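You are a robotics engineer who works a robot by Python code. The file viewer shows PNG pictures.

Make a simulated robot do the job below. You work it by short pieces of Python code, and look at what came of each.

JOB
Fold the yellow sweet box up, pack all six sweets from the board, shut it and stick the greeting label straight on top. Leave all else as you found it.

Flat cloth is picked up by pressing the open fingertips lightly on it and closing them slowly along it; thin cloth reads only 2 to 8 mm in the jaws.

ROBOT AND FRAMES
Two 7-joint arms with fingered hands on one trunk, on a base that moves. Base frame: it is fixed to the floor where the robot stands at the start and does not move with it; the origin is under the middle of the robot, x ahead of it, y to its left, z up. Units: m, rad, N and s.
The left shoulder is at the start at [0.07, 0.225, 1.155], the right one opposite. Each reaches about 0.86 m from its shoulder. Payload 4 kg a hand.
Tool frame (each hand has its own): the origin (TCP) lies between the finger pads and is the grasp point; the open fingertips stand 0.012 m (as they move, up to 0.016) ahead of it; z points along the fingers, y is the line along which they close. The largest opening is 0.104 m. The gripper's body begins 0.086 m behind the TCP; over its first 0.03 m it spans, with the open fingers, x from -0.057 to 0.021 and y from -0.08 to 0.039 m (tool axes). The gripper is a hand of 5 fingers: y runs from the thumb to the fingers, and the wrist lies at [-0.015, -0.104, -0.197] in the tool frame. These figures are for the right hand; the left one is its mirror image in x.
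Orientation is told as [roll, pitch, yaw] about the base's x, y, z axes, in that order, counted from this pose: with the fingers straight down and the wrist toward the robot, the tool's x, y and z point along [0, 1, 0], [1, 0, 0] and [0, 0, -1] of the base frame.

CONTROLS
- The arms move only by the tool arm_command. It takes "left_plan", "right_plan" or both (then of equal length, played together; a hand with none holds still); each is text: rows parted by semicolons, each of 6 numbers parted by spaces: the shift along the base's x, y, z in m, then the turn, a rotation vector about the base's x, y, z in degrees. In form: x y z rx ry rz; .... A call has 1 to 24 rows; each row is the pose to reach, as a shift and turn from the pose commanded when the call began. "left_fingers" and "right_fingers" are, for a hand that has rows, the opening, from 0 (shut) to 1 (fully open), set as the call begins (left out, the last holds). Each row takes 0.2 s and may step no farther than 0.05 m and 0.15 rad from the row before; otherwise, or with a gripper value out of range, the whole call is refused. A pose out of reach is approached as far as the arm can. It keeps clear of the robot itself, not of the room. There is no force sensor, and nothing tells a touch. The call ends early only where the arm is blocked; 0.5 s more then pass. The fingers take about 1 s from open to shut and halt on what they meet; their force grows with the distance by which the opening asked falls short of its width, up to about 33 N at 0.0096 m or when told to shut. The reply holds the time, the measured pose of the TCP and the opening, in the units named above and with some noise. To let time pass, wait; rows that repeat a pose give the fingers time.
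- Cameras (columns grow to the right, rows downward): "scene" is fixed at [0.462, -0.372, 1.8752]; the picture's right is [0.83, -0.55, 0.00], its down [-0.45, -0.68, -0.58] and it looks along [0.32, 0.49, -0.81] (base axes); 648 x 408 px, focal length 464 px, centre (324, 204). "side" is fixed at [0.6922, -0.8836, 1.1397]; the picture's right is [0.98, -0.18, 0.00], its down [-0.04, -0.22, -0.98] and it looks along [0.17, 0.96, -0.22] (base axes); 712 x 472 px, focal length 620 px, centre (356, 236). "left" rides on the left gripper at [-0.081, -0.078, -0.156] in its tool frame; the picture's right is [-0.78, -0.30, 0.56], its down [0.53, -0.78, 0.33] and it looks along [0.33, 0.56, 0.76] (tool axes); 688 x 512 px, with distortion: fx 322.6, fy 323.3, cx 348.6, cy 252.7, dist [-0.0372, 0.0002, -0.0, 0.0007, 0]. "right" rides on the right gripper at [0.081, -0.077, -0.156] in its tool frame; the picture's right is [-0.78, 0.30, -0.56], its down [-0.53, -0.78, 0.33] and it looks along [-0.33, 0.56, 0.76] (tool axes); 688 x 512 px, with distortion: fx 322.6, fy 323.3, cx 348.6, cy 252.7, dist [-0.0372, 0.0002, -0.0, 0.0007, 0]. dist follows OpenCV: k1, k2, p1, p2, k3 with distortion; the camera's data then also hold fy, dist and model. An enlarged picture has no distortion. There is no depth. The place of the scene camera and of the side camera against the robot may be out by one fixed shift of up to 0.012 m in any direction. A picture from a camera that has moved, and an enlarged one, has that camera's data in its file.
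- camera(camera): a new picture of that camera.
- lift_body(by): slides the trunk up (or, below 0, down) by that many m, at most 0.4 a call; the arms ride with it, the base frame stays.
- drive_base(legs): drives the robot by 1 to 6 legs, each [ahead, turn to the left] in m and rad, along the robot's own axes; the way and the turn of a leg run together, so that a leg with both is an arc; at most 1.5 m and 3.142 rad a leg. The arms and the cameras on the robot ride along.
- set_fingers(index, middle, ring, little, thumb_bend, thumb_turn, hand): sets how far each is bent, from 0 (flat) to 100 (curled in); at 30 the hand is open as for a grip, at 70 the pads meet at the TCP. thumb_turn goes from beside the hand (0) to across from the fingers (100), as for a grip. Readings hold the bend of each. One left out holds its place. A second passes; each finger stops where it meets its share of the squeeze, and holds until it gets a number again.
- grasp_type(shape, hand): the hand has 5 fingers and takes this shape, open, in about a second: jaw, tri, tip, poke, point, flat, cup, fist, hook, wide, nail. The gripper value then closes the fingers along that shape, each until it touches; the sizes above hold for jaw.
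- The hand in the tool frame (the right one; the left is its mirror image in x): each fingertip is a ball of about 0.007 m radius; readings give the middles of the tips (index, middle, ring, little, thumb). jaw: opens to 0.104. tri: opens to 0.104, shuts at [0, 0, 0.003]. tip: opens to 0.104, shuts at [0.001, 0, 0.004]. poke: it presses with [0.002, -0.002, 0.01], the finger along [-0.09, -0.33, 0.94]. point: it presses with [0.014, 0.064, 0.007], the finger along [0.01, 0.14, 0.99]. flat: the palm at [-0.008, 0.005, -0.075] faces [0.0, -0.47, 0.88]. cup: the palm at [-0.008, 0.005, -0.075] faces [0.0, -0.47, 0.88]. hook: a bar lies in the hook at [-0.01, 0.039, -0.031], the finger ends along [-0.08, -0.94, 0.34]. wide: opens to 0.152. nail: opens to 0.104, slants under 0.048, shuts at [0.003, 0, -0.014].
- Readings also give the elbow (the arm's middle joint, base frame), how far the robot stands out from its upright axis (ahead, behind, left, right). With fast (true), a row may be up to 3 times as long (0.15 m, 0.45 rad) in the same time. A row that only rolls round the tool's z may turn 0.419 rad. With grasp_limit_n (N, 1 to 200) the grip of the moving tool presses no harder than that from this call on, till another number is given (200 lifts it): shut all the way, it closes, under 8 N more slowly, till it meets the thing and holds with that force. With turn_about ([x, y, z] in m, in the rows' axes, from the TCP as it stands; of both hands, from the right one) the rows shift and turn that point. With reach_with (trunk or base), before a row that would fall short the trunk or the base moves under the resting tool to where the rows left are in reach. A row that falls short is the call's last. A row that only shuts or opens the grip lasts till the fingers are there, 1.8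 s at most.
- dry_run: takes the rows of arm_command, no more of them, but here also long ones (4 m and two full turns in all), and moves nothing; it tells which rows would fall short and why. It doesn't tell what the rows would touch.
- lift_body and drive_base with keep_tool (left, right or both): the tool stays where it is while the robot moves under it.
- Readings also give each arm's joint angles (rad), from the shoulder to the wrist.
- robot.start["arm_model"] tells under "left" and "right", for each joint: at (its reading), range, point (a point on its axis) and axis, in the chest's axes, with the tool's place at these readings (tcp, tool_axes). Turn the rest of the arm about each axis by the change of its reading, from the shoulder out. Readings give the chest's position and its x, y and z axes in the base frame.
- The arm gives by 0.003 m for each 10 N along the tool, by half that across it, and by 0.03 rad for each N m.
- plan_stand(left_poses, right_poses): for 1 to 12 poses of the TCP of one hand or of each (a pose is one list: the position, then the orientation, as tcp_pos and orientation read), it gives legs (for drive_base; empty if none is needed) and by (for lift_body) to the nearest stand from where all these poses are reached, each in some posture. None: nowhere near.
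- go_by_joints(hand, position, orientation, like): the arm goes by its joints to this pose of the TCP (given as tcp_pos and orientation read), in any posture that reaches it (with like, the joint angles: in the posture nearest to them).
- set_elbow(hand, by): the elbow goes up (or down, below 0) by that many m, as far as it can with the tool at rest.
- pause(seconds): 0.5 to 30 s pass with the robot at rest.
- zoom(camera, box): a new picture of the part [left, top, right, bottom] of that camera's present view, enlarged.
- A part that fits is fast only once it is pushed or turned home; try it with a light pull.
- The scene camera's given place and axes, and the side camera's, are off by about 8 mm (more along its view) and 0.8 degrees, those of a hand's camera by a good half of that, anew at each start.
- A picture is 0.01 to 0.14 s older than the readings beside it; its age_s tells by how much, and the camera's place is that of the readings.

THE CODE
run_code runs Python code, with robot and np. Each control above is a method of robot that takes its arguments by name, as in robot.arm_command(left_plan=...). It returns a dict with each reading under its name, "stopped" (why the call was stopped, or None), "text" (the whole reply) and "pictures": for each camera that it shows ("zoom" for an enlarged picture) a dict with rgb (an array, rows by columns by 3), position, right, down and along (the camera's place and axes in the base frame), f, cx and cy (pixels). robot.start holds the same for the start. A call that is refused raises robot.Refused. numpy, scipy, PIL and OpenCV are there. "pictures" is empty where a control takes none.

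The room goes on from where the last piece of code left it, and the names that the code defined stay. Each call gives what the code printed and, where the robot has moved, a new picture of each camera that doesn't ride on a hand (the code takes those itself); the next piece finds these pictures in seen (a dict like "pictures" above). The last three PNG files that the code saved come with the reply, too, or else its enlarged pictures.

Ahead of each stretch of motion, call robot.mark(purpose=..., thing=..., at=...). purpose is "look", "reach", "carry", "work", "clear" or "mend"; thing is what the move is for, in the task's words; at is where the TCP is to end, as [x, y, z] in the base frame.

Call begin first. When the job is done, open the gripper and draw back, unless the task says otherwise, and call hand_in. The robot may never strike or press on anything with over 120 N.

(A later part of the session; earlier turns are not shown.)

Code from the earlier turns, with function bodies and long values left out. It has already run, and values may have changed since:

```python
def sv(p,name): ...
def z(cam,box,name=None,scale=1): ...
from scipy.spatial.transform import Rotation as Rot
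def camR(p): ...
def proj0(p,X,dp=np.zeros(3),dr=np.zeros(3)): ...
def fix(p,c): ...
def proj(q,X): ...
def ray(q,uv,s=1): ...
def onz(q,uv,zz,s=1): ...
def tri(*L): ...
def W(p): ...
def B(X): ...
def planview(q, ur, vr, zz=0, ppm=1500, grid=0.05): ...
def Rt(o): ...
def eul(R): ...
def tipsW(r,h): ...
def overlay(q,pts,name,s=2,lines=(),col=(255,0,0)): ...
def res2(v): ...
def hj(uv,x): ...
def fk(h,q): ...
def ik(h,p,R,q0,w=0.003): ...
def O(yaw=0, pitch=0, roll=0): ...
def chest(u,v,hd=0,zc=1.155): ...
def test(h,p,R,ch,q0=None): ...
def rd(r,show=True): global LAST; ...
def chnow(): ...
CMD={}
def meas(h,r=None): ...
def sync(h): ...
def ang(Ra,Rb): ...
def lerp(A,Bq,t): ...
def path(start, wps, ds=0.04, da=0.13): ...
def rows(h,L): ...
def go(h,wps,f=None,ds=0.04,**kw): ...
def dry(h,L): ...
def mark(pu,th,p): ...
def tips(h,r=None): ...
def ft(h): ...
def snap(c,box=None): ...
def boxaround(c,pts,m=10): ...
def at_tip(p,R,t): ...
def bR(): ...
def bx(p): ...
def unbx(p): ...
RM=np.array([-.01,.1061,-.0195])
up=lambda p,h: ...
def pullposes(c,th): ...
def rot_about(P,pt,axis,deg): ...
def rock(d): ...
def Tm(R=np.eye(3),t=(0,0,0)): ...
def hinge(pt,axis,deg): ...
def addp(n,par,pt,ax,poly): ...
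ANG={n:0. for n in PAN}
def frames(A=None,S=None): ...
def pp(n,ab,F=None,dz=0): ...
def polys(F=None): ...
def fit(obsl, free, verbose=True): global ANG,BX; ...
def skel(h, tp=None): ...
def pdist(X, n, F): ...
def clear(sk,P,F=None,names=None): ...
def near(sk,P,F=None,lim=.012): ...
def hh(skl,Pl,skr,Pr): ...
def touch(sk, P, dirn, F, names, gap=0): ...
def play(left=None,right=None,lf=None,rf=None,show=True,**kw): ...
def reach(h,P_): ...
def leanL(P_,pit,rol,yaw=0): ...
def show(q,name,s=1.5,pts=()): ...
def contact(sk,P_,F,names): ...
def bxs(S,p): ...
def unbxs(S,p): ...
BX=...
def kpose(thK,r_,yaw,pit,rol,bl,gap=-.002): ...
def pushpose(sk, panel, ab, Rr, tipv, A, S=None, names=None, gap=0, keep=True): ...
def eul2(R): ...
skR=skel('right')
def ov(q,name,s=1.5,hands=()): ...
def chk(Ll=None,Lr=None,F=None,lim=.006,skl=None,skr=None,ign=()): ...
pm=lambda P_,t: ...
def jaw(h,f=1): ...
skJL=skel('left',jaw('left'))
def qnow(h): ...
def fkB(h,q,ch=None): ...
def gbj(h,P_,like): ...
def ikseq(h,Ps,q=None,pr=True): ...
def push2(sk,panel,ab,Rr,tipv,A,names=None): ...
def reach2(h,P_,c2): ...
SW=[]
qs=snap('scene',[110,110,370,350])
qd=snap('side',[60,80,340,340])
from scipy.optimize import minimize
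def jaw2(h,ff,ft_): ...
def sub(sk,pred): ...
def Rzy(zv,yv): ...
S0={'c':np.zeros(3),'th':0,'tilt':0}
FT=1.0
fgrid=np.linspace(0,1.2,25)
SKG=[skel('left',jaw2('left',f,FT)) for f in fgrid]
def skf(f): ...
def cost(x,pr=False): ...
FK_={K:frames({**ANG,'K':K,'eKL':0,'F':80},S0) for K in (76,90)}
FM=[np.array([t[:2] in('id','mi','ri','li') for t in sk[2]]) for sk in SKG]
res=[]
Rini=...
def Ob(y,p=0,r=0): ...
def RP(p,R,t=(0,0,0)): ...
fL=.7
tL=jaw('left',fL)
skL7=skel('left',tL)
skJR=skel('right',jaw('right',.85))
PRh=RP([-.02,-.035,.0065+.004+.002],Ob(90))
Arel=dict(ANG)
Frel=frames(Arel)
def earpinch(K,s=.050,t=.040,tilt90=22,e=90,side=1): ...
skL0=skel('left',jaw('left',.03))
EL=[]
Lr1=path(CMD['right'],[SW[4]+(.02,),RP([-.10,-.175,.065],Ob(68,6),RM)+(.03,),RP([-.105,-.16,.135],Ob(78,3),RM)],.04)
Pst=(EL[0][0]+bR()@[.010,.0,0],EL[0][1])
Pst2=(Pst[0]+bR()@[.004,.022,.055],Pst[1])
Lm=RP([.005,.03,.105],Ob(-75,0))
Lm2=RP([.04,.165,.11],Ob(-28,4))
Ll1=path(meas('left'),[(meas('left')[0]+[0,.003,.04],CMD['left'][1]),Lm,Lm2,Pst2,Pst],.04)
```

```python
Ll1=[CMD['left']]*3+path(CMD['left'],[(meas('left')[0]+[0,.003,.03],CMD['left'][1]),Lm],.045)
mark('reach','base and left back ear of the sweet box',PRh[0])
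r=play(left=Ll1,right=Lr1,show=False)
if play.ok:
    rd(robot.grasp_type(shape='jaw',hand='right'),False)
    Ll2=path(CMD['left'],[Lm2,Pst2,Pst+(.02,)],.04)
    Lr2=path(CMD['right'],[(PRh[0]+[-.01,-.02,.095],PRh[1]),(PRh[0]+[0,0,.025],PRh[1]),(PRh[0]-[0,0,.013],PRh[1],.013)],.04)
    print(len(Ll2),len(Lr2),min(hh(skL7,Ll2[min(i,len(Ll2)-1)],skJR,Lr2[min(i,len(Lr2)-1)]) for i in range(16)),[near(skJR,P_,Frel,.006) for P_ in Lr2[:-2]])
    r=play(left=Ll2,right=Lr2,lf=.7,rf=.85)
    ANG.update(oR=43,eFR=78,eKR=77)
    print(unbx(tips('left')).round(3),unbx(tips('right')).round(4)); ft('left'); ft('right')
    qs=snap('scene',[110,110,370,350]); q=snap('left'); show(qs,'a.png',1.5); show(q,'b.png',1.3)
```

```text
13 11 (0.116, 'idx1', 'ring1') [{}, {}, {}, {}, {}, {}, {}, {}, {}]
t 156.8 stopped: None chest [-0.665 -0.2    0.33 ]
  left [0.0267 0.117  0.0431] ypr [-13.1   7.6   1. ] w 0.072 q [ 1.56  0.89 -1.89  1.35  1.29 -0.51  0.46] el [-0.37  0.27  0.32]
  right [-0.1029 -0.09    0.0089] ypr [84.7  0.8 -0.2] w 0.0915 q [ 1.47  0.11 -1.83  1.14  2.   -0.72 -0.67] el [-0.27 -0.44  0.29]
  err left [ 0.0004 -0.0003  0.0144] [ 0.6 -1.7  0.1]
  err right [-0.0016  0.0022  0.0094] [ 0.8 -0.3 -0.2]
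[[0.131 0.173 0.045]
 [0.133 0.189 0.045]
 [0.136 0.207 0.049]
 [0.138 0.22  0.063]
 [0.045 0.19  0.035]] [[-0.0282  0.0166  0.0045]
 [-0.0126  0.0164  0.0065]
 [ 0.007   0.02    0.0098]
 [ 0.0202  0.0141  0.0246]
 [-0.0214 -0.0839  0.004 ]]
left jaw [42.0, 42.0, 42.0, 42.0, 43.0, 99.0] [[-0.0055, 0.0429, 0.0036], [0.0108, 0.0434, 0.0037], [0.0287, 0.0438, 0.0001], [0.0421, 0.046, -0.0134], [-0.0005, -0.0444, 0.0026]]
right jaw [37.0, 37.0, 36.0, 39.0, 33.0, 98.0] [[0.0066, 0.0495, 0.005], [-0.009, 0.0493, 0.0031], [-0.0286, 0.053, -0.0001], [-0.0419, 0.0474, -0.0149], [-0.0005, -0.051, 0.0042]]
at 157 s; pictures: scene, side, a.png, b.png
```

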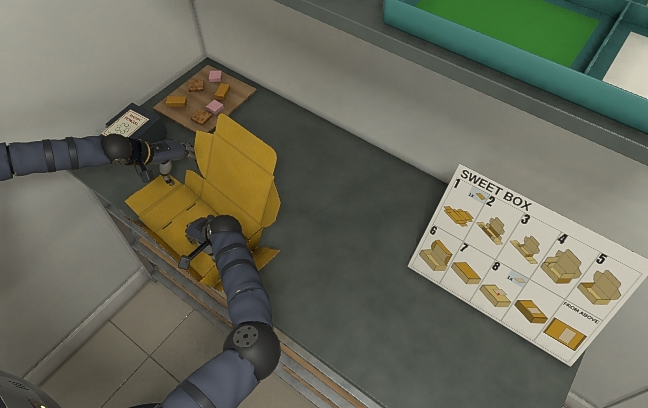

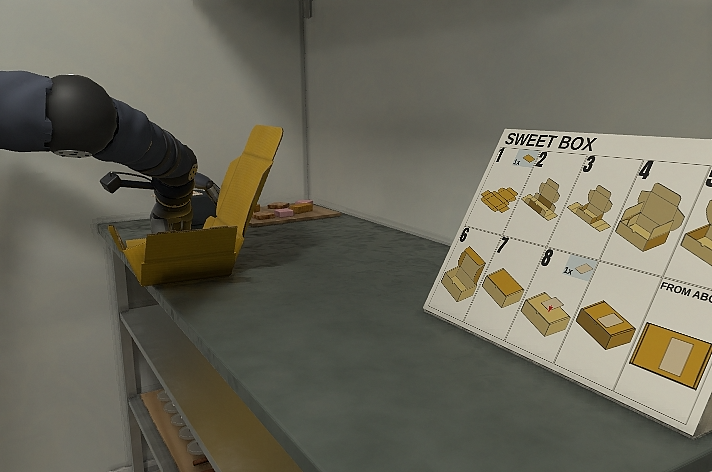

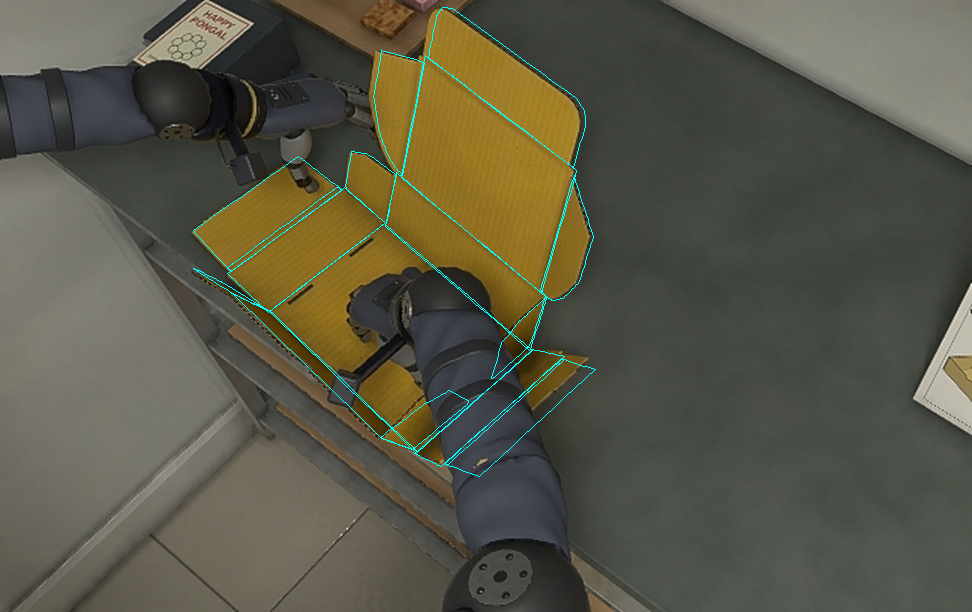

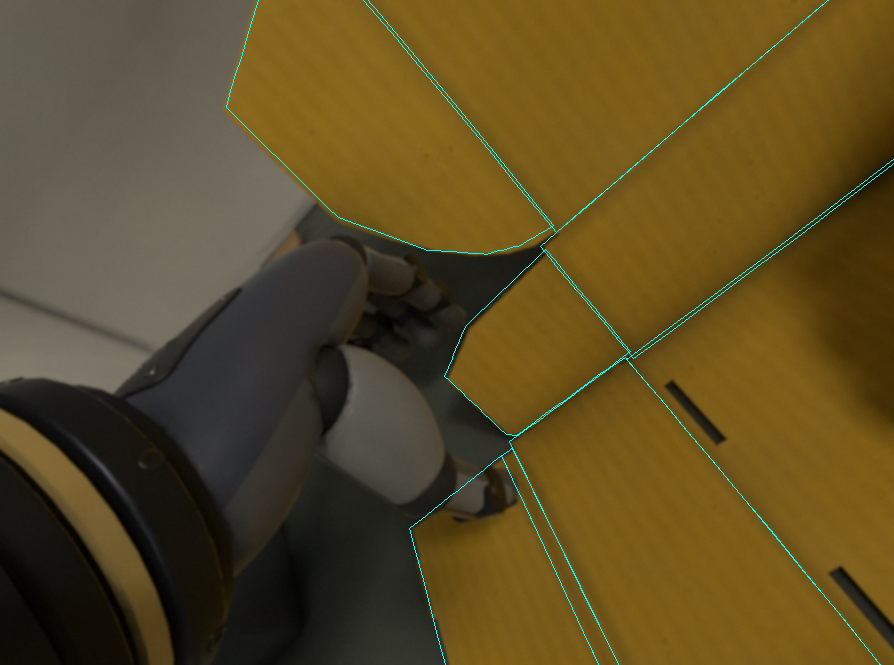

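```python
sync('left')
mark('work','left back ear of the sweet box',EL[-1][0])
r=play(left=path(CMD['left'],[(EL[0][0]+bR()@[.004,0,0],EL[0][1])]+EL[1:],.018))
ANG.update(eKL=150,oR=48)
print(unbx(tips('left')).round(3))
qs=snap('scene',[110,110,370,350]); q=snap('left'); show(qs,'a.png',1.5); show(q,'b.png',1.3)
```

```text
t 159.9 stopped: None chest [-0.664 -0.199  0.33 ]
  left [-0.0414  0.0408  0.0413] ypr [-66.6  18.1  -0.3] w 0.0725 q [ 1.22  0.91 -1.42  1.23  2.34 -0.87 -1.28] el [-0.38  0.27  0.26]
  right [-0.1028 -0.0892  0.0107] ypr [84.7  0.5 -0.1] w 0.0867 q [ 1.47  0.11 -1.83  1.14  2.   -0.72 -0.67] el [-0.26 -0.44  0.29]
  err left [ 0.0007 -0.0006 -0.0022] [-0.2  0.2  0.4]
[[0.043 0.062 0.051]
 [0.057 0.071 0.051]
 [0.072 0.08  0.054]
 [0.084 0.088 0.068]
 [0.008 0.139 0.025]]
at 160 s; pictures: scene, side, a.png, b.png
```

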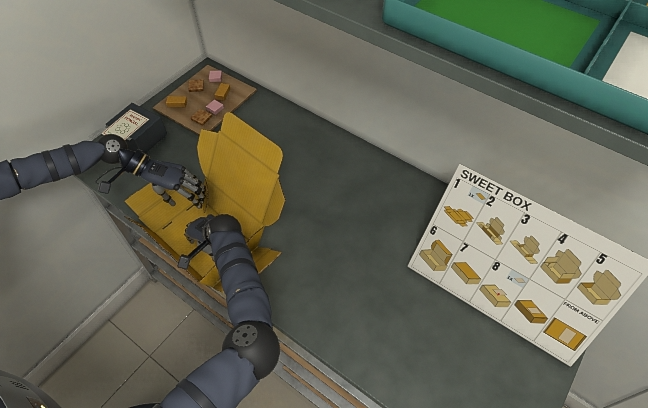

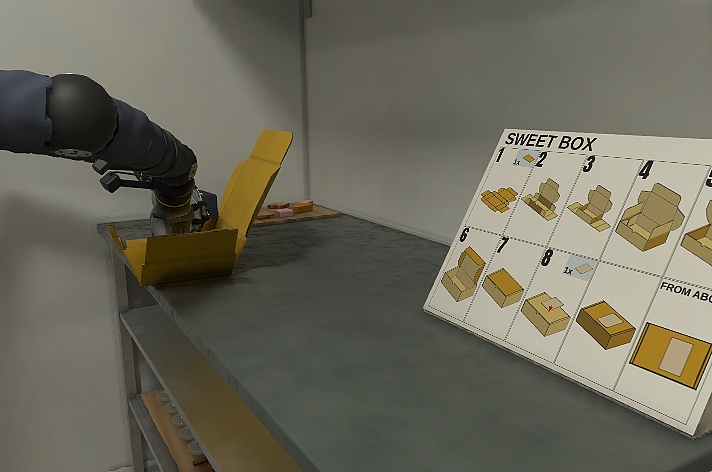

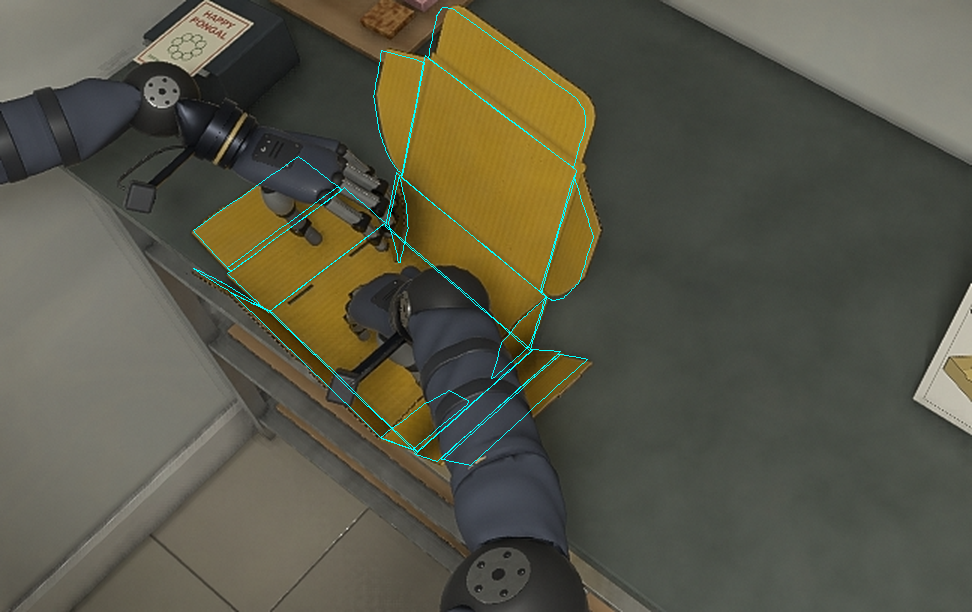

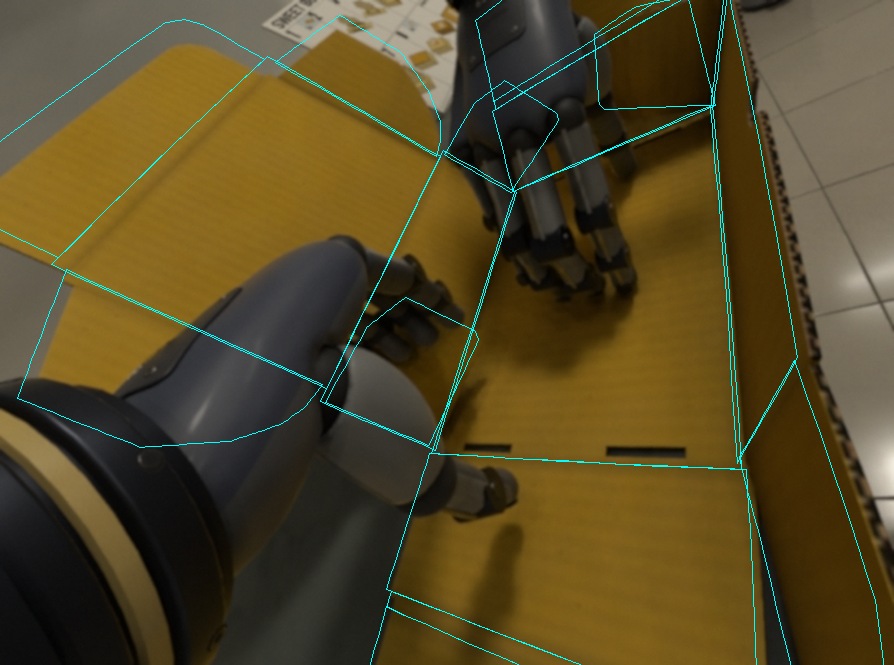

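```python
ANG.update(eKL=78,K=61)
Pp,F=earpinch(61,s=.051,t=.040,tilt90=38)
print(unbx(Pp[0]).round(3),reach('left',Pp),near(skL7,Pp,lim=.02),near(skL0,Pp,F,.02),hh(skL7,Pp,skJR,meas('right')))
c=CMD['left']; tw=F['K'][:3,0]; nw=F['K'][:3,2]
wp=[(c[0]+tw*.022+nw*.012,c[1],.015),(c[0]+tw*.045+nw*.026+bR()@[0,.005,0],lerp(c,Pp,.5)[1],.02),(Pp[0]-Pp[1][:,2]*.035,Pp[1]),Pp+(.018,)]
Ll=path(c,wp,.03); print([reach('left',P_) for P_ in Ll]); print([near(skL7,P_,lim=.005) for P_ in Ll])
mark('reach','left back ear of the sweet box',Pp[0])
r=play(left=Ll)
q=snap('left'); show(q,'b.png',1.3); qs=snap('scene',[110,110,370,350]); show(qs,'a.png',1.5)
```

```text
[0.051 0.114 0.058] 0.588 {'K': (0.0179, 'lit3'), 'lid': (0.017, 'lit3'), 'eKL': (0.0144, 'th2')} {'K': (0.0169, 'lit3'), 'lid': (0.0165, 'lit3'), 'eKL': (0.0001, 'mid3'), 'wL': (0.0167, 'lit3')} (0.047, 'idx3', 'lit2')
[0.543, 0.541, 0.544, 0.548, 0.551, 0.561, 0.571, 0.58, 0.584, 0.588]
[{'eKL': (0.0049, 'th2')}, {}, {}, {}, {}, {}, {}, {}, {}, {}]
t 162.8 stopped: None chest [-0.664 -0.201  0.332]
  left [-0.017   0.0484  0.057 ] ypr [-94.6  -0.2   9.2] w 0.0726 q [ 1.41  0.68 -1.52  0.95  2.14 -1.24 -1.58] el [-0.32  0.22  0.29]
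  right [-0.1026 -0.0891  0.0107] ypr [84.8  0.7 -0.2] w 0.0867 q [ 1.46  0.11 -1.83  1.14  2.   -0.72 -0.68] el [-0.26 -0.44  0.29]
  err left [ 0.0005 -0.002  -0.0012] [ 0.2 -0.2  0.5]
at 163 s; pictures: scene, side, b.png, a.png
```

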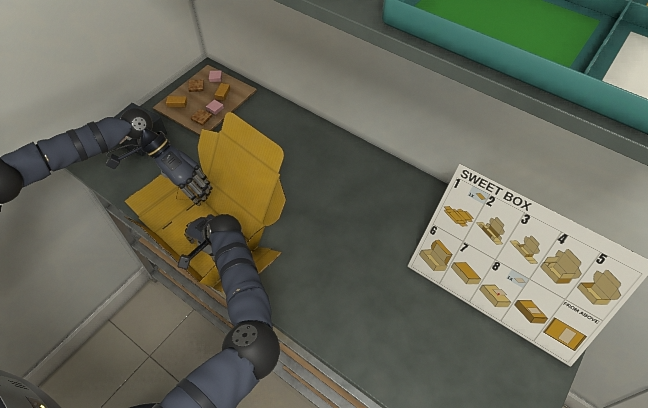

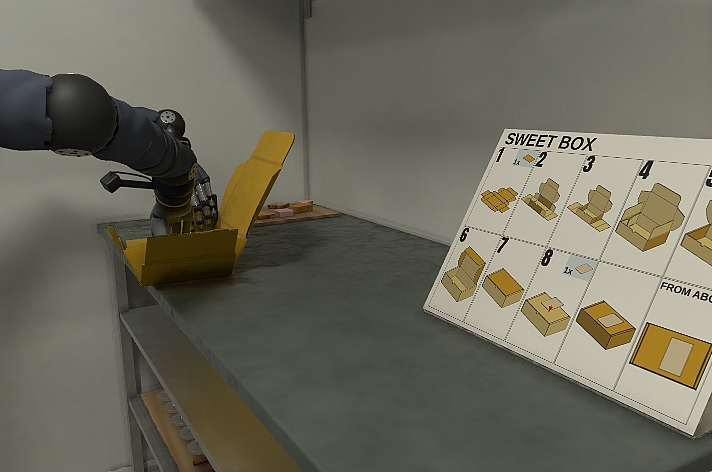

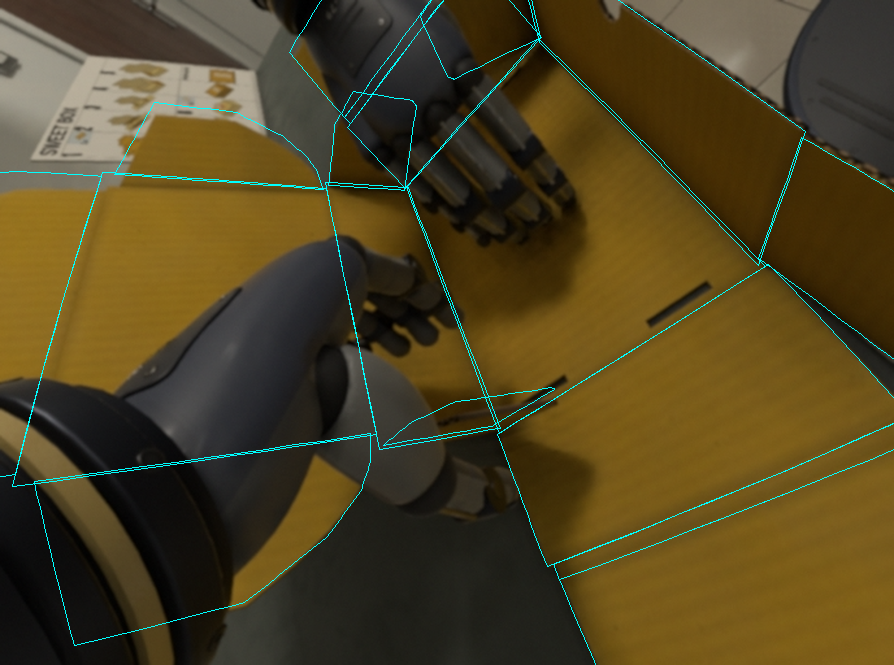

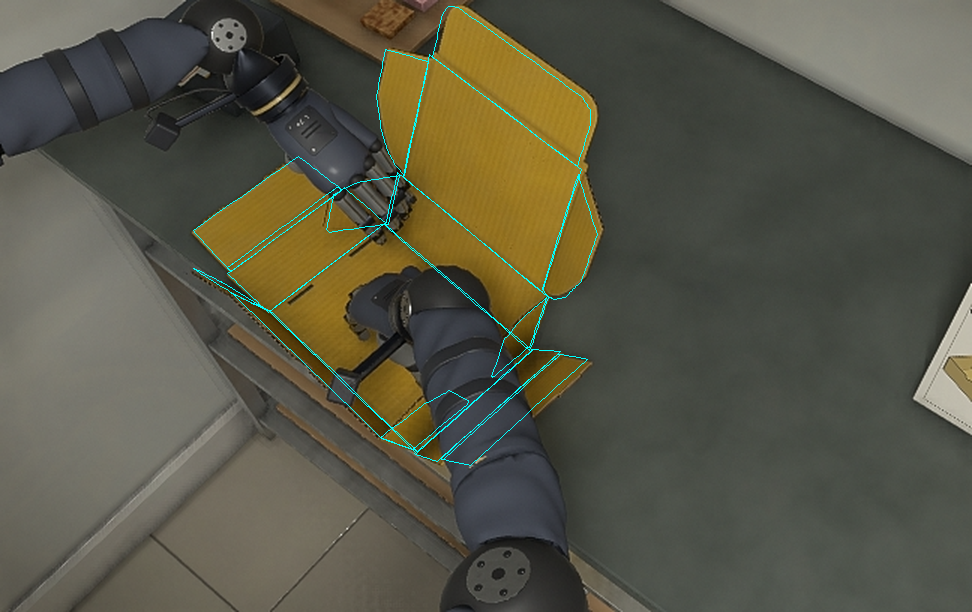

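```python
mark('work','back wall of the sweet box',Pp[0])
r=play(left=[CMD['left']],lf=0.0); ft('left')
HK=bx([.076,0,-.0015]); AX=bR()@[0,-1,0]
P0=CMD['left']
r=play(left=[rot_about(P0,HK,AX,d) for d in (4,8,12,15)])
ANG.update(eKL=90,K=74)
qs=snap('scene',[110,110,370,350]); qd=snap('side',[60,80,340,340]); show(qs,'a.png',1.5); show(qd,'b.png',1.5); ft('left')
```

```text
t 165.9 stopped: None chest [-0.664 -0.201  0.332]
  left [-0.0168  0.0478  0.0556] ypr [-94.8  -0.2   9.3] w 0.0 q [ 1.41  0.68 -1.52  0.95  2.14 -1.24 -1.59] el [-0.32  0.22  0.29]
  right [-0.1026 -0.0891  0.0107] ypr [84.8  0.7 -0.2] w 0.0867 q [ 1.46  0.11 -1.83  1.14  2.   -0.72 -0.68] el [-0.26 -0.44  0.29]
  err left [ 0.0007 -0.0026 -0.0026] [ 0.2 -0.3  0.3]
left jaw [71.0, 71.0, 71.0, 72.0, 67.0, 100.0] [[-0.0062, 0.0032, 0.004], [0.0103, 0.0031, 0.0034], [0.0279, 0.004, 0.0013], [0.0421, 0.0022, -0.0118], [0.0001, -0.0089, 0.0027]]
t 167.4 stopped: None chest [-0.664 -0.201  0.332]
  left [-0.0302  0.05    0.0474] ypr [-95.   -0.2  23.9] w 0.0 q [ 1.32  0.89 -1.47  1.31  2.05 -0.93 -1.61] el [-0.37  0.27  0.28]
  right [-0.1026 -0.0892  0.0107] ypr [84.8  0.7 -0.1] w 0.0864 q [ 1.46  0.11 -1.83  1.14  2.   -0.72 -0.68] el [-0.26 -0.44  0.29]
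  err left [ 0.0018 -0.0017 -0.0023] [0.2 0.  0.1]
left jaw [71.0, 71.0, 71.0, 72.0, 67.0, 100.0] [[-0.0062, 0.0032, 0.004], [0.0123, 0.0032, 0.004], [0.0274, 0.0037, 0.0016], [0.0426, 0.0015, -0.0119], [0.0001, -0.0089, 0.0027]]
at 167 s; pictures: scene, side, a.png, b.png
```

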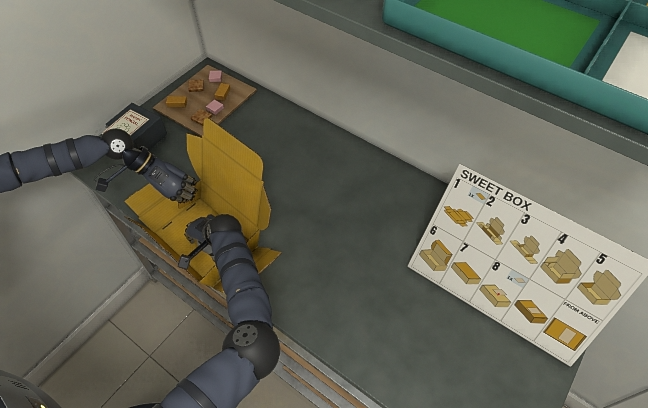

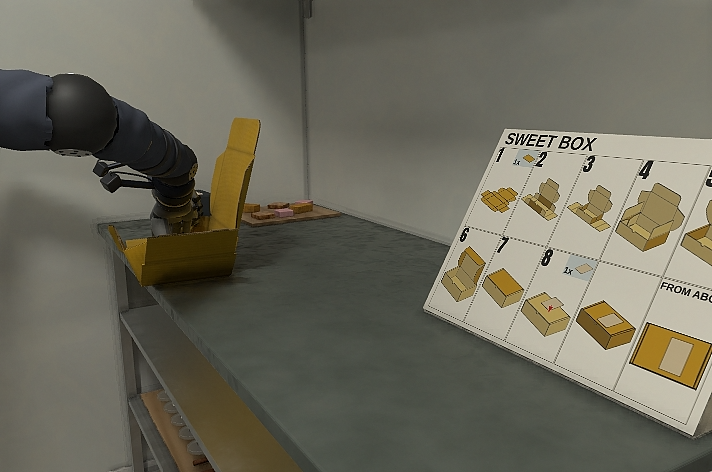

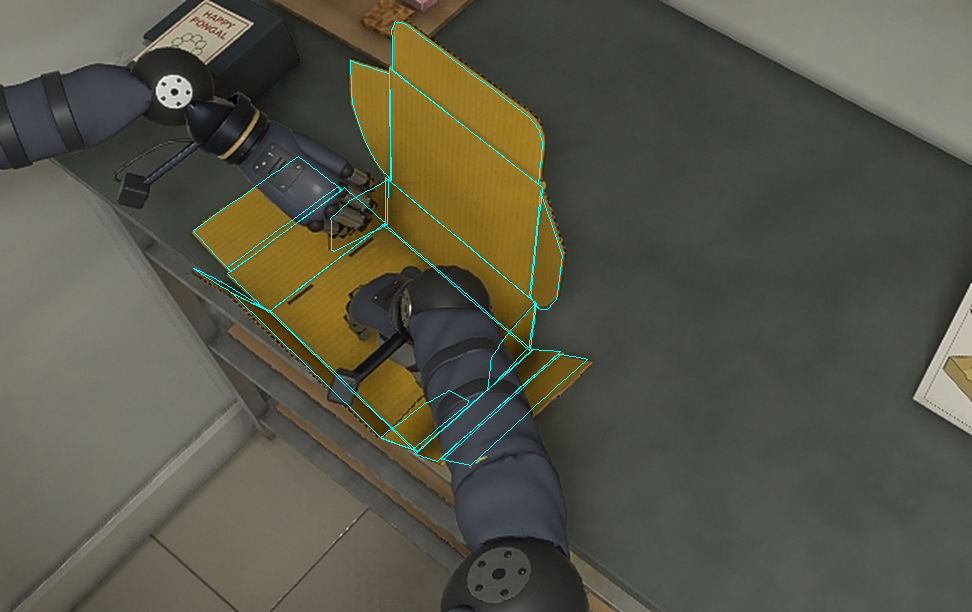

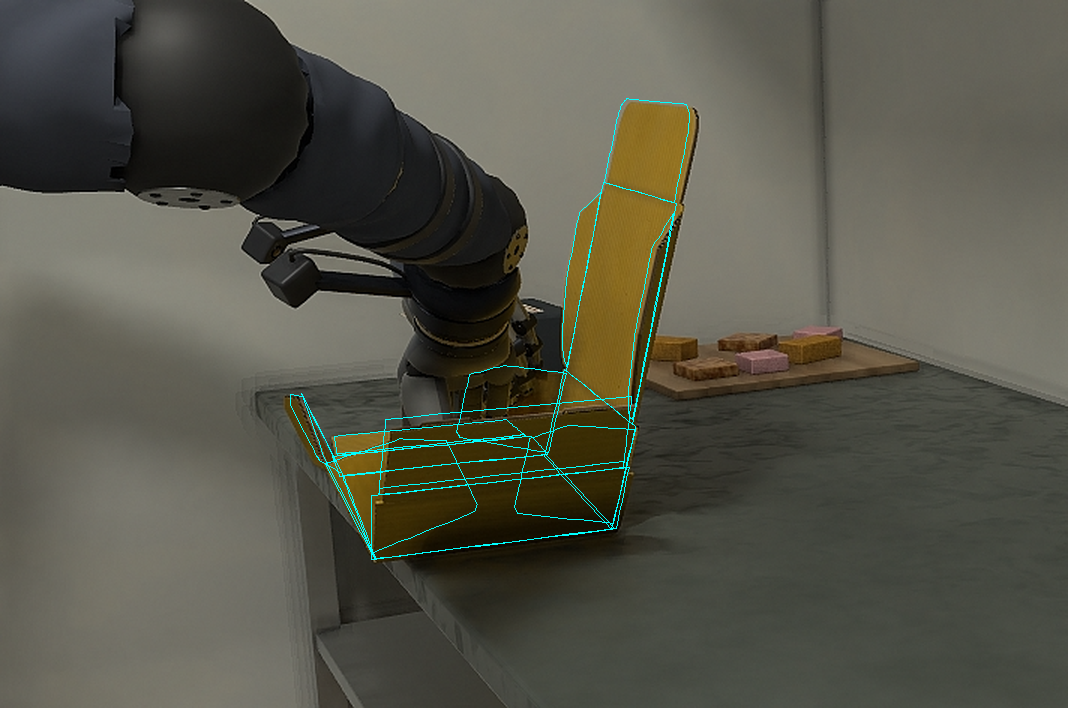

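```python
ANG.update(oR=45,F=68)
tR=jaw('right',1); skJR=skel('right',tR); skL0=skel('left')
def RI_(a,b,h,yaw,pit,roll=0): return RP([a,b,h],Ob(yaw,pit,roll),tR[0])
PA=[RI_(-.014,-.247,.072,-6,21),RI_(-.014,-.228,.077,-6,22),RI_(-.014,-.19,.094,-7,23),RI_(-.014,-.155,.104,-8,24),RI_(-.014,-.128,.107,-8,24),RI_(-.014,-.112,.106,-8,24)]
for P_,(o,t) in zip(PA,[(45,0),(46,1),(56,10),(68,20),(79,25),(86,30)]):
    A=dict(ANG); A.update(oR=o,bR=t/2,iR=t/2); F=frames(A)
    print(unbx(pm(P_,tR[4])).round(3),near(skJR,P_,F,.015),hh(skL0,meas('left'),skJR,P_),reach('right',P_))
c=meas('right')
wp=[(c[0]+[0,0,.04],CMD['right'][1]),(c[0]+[-.005,-.02,.105],Ob(72,3)),(PA[0][0]+[0,.06,.085],Ob(30,10)),(PA[0][0]+[0,-.003,.045],Ob(5,17)),PA[0]]
Lr=path(CMD['right'],wp,.045,.145); print(len(Lr),[reach('right',P_) for P_ in Lr]); print([near(skJR,P_,lim=.008) for P_ in Lr[1:]])
_=ikseq('right',wp+PA[1:])
```

```text
[-0.125 -0.241  0.03 ] {'iR': (0.0097, 'idx1')} (0.271, 'palm', 'cam') 0.324
[-0.125 -0.222  0.033] {'iR': (-0.0058, 'idx2')} (0.259, 'palm', 'cam') 0.332
[-0.124 -0.183  0.048] {'iR': (-0.0099, 'idx2')} (0.235, 'palm', 'cam') 0.352
[-0.123 -0.146  0.057] {'iR': (-0.01, 'idx1')} (0.211, 'palm', 'idx1') 0.375
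[-0.123 -0.119  0.06 ] {'F': (0.0114, 'th2'), 'eFR': (0.0125, 'th2'), 'iR': (-0.0055, 'idx1')} (0.185, 'palm', 'idx2') 0.394
[-0.123 -0.103  0.059] {'F': (0.0113, 'th2'), 'iR': (-0.0042, 'idx3')} (0.17, 'palm', 'idx2') 0.407
17 [0.561, 0.556, 0.537, 0.519, 0.502, 0.47, 0.438, 0.409, 0.38, 0.354, 0.329, 0.318, 0.309, 0.303, 0.299, 0.309, 0.324]
[{}, {}, {}, {}, {}, {}, {}, {}, {}, {}, {}, {}, {}, {}, {}, {}]
   [ 1.54  0.11 -1.81  1.17  2.01 -0.77 -0.63] 0.0 [-0.27 -0.45  0.32] 0.556
   [ 1.78  0.23 -1.95  1.47  1.83 -0.57 -0.02] 0.0001 [-0.28 -0.49  0.39] 0.502
   [ 1.65  0.67 -1.72  2.19  0.77 -1.14  1.31] 0.0002 [-0.33 -0.62  0.35] 0.329
   [ 1.49  0.69 -1.78  2.3   0.41 -1.53  1.73] 0.0001 [-0.33 -0.62  0.31] 0.299
   [ 1.36  0.55 -1.85  2.21  0.25 -1.75  1.92] 0.0 [-0.31 -0.58  0.27] 0.324
   [ 1.36  0.48 -1.83  2.18  0.25 -1.79  1.93] 0.0 [-0.3  -0.56  0.26] 0.332
   [ 1.36  0.35 -1.79  2.11  0.3  -1.87  1.92] 0.0 [-0.29 -0.52  0.26] 0.352
   [ 1.36  0.22 -1.76  2.02  0.32 -1.92  1.92] 0.0 [-0.28 -0.48  0.26] 0.375
   [ 1.36  0.14 -1.74  1.94  0.33 -1.93  1.92] 0.0 [-0.27 -0.46  0.26] 0.394
   [ 1.36  0.1  -1.74  1.89  0.34 -1.93  1.91] 0.0 [-0.27 -0.44  0.26] 0.407
at 167 s; pictures: none, as the robot has not moved
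```

```python
def fl(o,t,**kw):
    A=dict(ANG); A.update(oR=o,bR=t/2,iR=t/2); A.update(kw); return A
PA=[]
for o,t,d,yaw,pit,roll in [(45,0,.05,4,20,32),(56,8,.046,2,21,32),(68,18,.042,0,22,30),(79,27,.04,-2,23,28),(86,36,.04,-3,24,26)]:
    P_,tag,loc,F=push2(skJR,'iR',(-.012,-.196-d),Ob(yaw,pit,roll),tR[0],fl(o,t))
    PA.append(P_); print(o,t,tag,loc,'idx',unbx(pm(P_,tR[0])).round(3),'th',unbx(pm(P_,tR[4])).round(3),near(skJR,P_,F,.015),hh(skL0,meas('left'),skJR,P_),reach('right',P_))
Ps=(PA[0][0]+bR()@[0,-.018,0],PA[0][1])
wp=[(c[0]+[0,0,.04],CMD['right'][1]),(c[0]+[-.005,-.02,.105],Ob(72,3,4)),(Ps[0]+[0,.055,.085],Ob(32,10,18)),(Ps[0]+[0,-.016,.045],Ob(12,17,28)),Ps]
Lr=path(CMD['right'],wp,.045,.145); print(len(Lr),[reach('right',P_) for P_ in Lr]); print([near(skJR,P_,lim=.008) for P_ in Lr[1:]])
_=ikseq('right',wp+PA)
LA=path(Ps,PA,.022); print(len(LA)); dry('right',Lr+LA)
```

```text
45 0 idx2 [-0.027 -0.268 -0.011] idx [-0.012 -0.217  0.08 ] th [-0.122 -0.231  0.037] {'iR': (0.0001, 'idx2')} (0.28, 'palm', 'idx3') 0.32
56 8 idx3 [-0.012 -0.242 -0.01 ] idx [-0.012 -0.189  0.101] th [-0.122 -0.199  0.056] {'iR': (0.0001, 'idx3')} (0.249, 'palm', 'idx3') 0.315
68 18 idx3 [-0.012 -0.238 -0.01 ] idx [-0.012 -0.158  0.112] th [-0.122 -0.163  0.066] {'iR': (0.0001, 'idx3')} (0.218, 'palm', 'idx3') 0.32
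79 27 idx3 [-0.012 -0.236 -0.01 ] idx [-0.012 -0.129  0.116] th [-0.121 -0.131  0.068] {'F': (0.0146, 'th2'), 'iR': (0.0001, 'idx3')} (0.188, 'palm', 'idx3') 0.333
86 36 idx3 [-0.012 -0.236 -0.01 ] idx [-0.012 -0.107  0.115] th [-0.12  -0.108  0.065] {'F': (0.0083, 'th2'), 'eFR': (0.0106, 'th2'), 'iR': (0.0001, 'idx3')} (0.168, 'palm', 'idx3') 0.348
15 [0.561, 0.556, 0.541, 0.526, 0.511, 0.477, 0.443, 0.41, 0.379, 0.349, 0.332, 0.319, 0.311, 0.312, 0.318]
[{}, {}, {}, {}, {}, {}, {}, {}, {}, {}, {}, {}, {}, {}]
   [ 1.54  0.11 -1.81  1.17  2.01 -0.77 -0.63] 0.0 [-0.27 -0.45  0.32] 0.556
   [ 1.75  0.24 -1.91  1.42  1.94 -0.61 -0.12] 0.0001 [-0.27 -0.49  0.38] 0.511
   [ 1.52  0.84 -1.6   2.12  0.99 -0.79  1.11] 0.0002 [-0.36 -0.66  0.32] 0.349
   [ 1.15  1.1  -1.47  2.26  0.42 -0.71  1.57] 0.0001 [-0.44 -0.71  0.27] 0.311
   [ 0.89  1.   -1.4   2.23  0.01 -0.8   1.83] 0.0001 [-0.44 -0.7   0.21] 0.318
   [ 0.9   0.94 -1.4   2.22  0.   -0.85  1.83] 0.0 [-0.43 -0.68  0.2 ] 0.32
   [ 0.93  0.83 -1.39  2.24  0.01 -1.01  1.82] 0.0 [-0.4  -0.66  0.19] 0.315
   [ 0.96  0.68 -1.4   2.23  0.   -1.2   1.81] 0.0 [-0.37 -0.62  0.18] 0.32
   [ 0.97  0.53 -1.42  2.18 -0.03 -1.35  1.8 ] 0.0 [-0.35 -0.58  0.17] 0.333
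   [ 0.98  0.43 -1.44  2.12 -0.06 -1.44  1.79] 0.0 [-0.34 -0.55  0.16] 0.348
9
dry right 24 every row is in reach
at 167 s; pictures: scene, side
```

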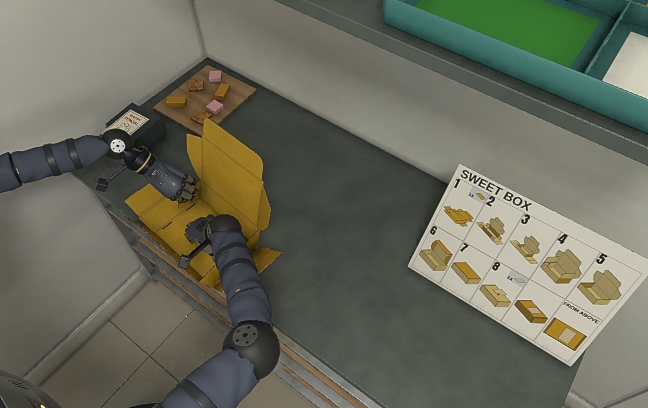

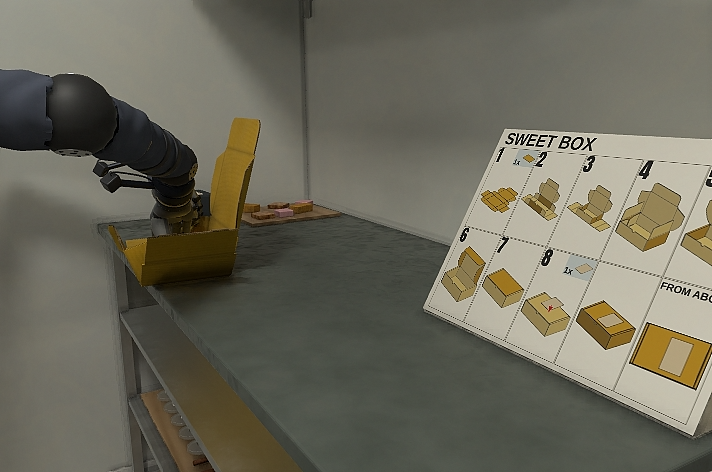

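```python
mark('reach','right side wall of the sweet box',Ps[0])
r=play(right=Lr,rf=1.0,show=False)
if play.ok:
    mark('work','right side wall of the sweet box',PA[-1][0])
    r=play(right=LA)
ANG.update(fl(86,36))
qs=snap('scene',[110,110,370,350]); q=snap('right'); q2=snap('left'); show(qs,'a.png',1.5); show(q,'b.png',1.3); show(q2,'c.png',1.3)
```

```text
t 173.2 stopped: None chest [-0.662 -0.2    0.331]
  left [-0.029   0.0509  0.0459] ypr [-94.5  -0.1  23.8] w 0.0 q [ 1.35  0.9  -1.52  1.32  2.08 -0.91 -1.62] el [-0.38  0.27  0.28]
  right [-0.1549 -0.165   0.0898] ypr [-8.3 23.9 26.2] w 0.1032 q [ 1.26  0.44 -1.72  2.14  0.03 -1.46  2.06] el [-0.3  -0.55  0.23]
  err right [-0.0009 -0.0009 -0.0009] [ 0.2  0.1 -0.2]
at 173 s; pictures: scene, side, a.png, b.png, c.png
```

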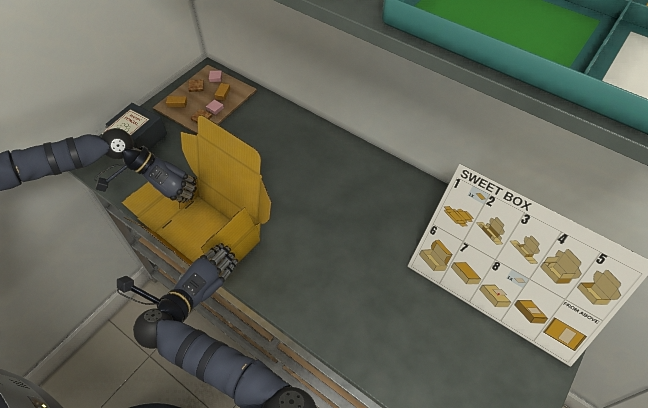

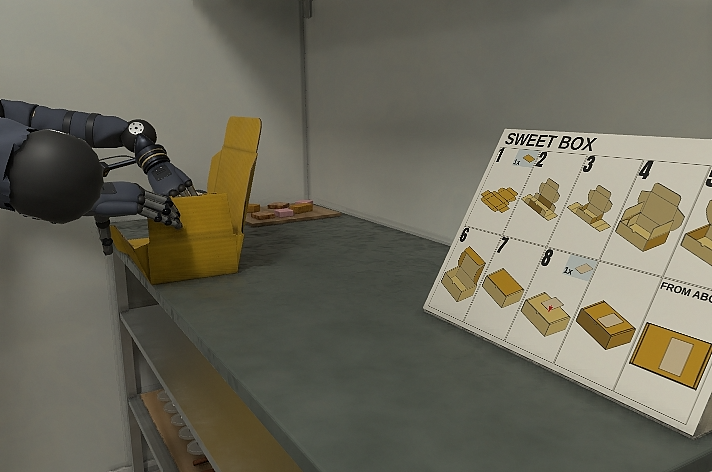

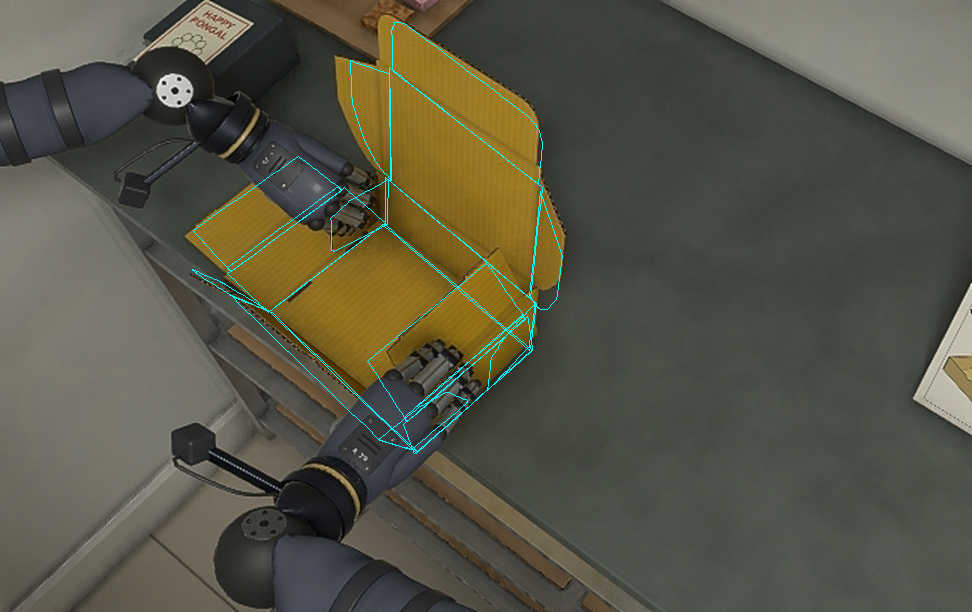

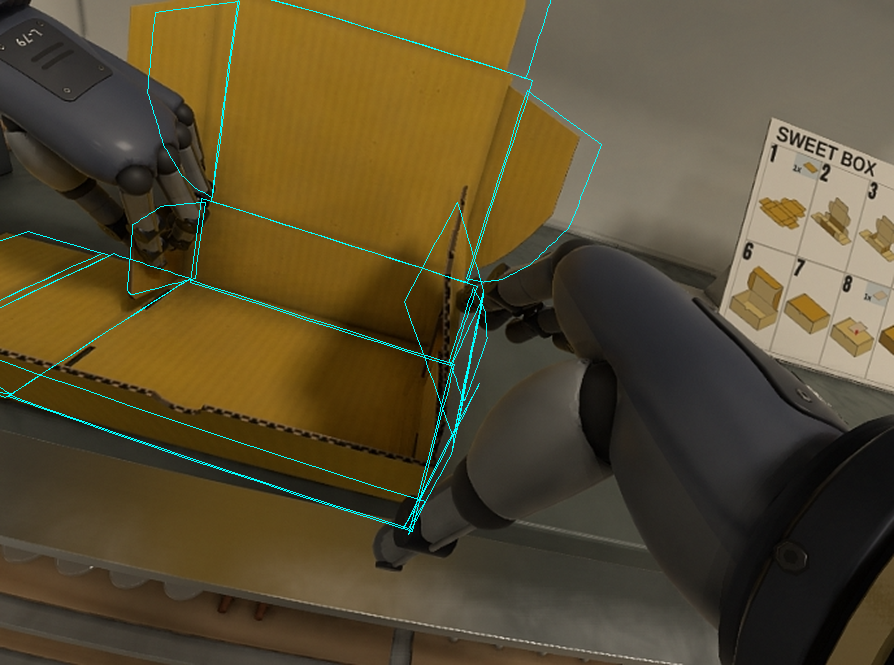

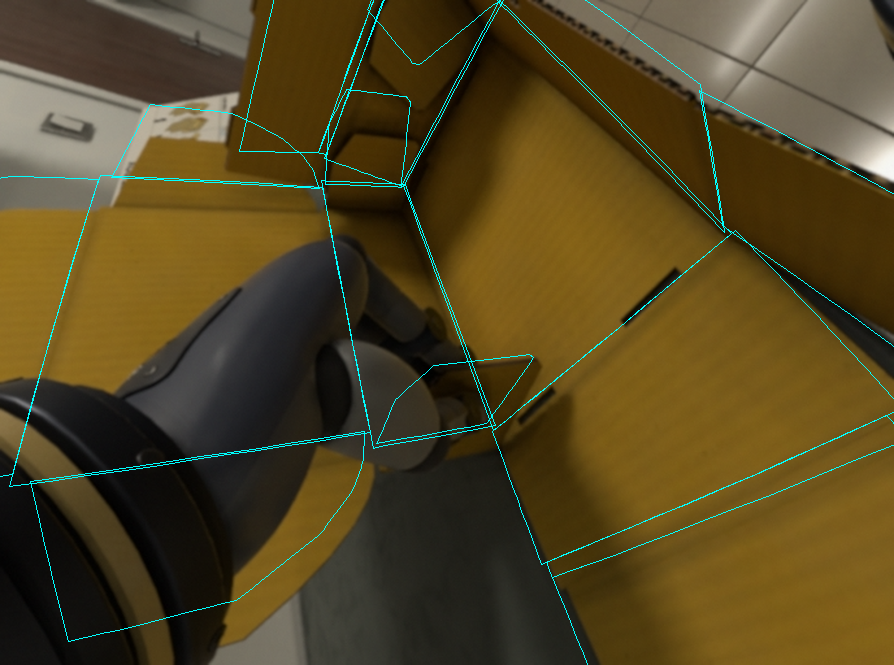

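```python
qd=snap('side',[60,80,340,340])
obs=[(qs,1.5,'iL',(-.0702,.264),(186,235)),(qs,1.5,'wL',(.267,.168),(335,56)),(qs,1.5,'wR',(.267,-.168),(565,235)),(qs,1.5,'iR',(.0702,-.264),(498,250)),(qs,1.5,'iR',(-.0702,-.264),(387,343)),
(q,1.3,'wR',(.267,-.168),(579,137)),(q,1.3,'lid',(.296,-.107),(507,72)),(q,1.3,'wL',(.267,.168),(130,5)),(q,1.3,'iR',(.0702,-.264),(464,190)),(q,1.3,'F',(-.147,-.1155),(427,463)),(q2,1.3,'oL',(.0775,.189),(565,590)),(q2,1.3,'base',(-.0405,.1113),(651,297))]
fit(obs,['u','v','th','K','F','oR','iR'])
show(qd,'a.png',1.5); show(q,'b.png',1.3); show(q2,'c.png',1.3)
print(unbx(tips('right')).round(3),unbx(meas('left')[0]).round(3))
```

```text
{'u': np.float64(-68.3), 'v': np.float64(-51.9), 'th': np.float64(-1.1), 'K': np.float64(74.8), 'F': np.float64(68.9), 'oR': np.float64(87.1), 'iR': np.float64(4.1)} res mm [1.7 1.2 0.4 2.  7.4 3.3 2.5 1.  3.4 2.1 4.1 1. ]
[[-0.033 -0.115  0.111]
 [-0.029 -0.131  0.106]
 [-0.029 -0.147  0.102]
 [-0.038 -0.168  0.11 ]
 [-0.138 -0.107  0.063]] [0.037 0.103 0.046]
at 173 s; pictures: a.png, b.png, c.png
```

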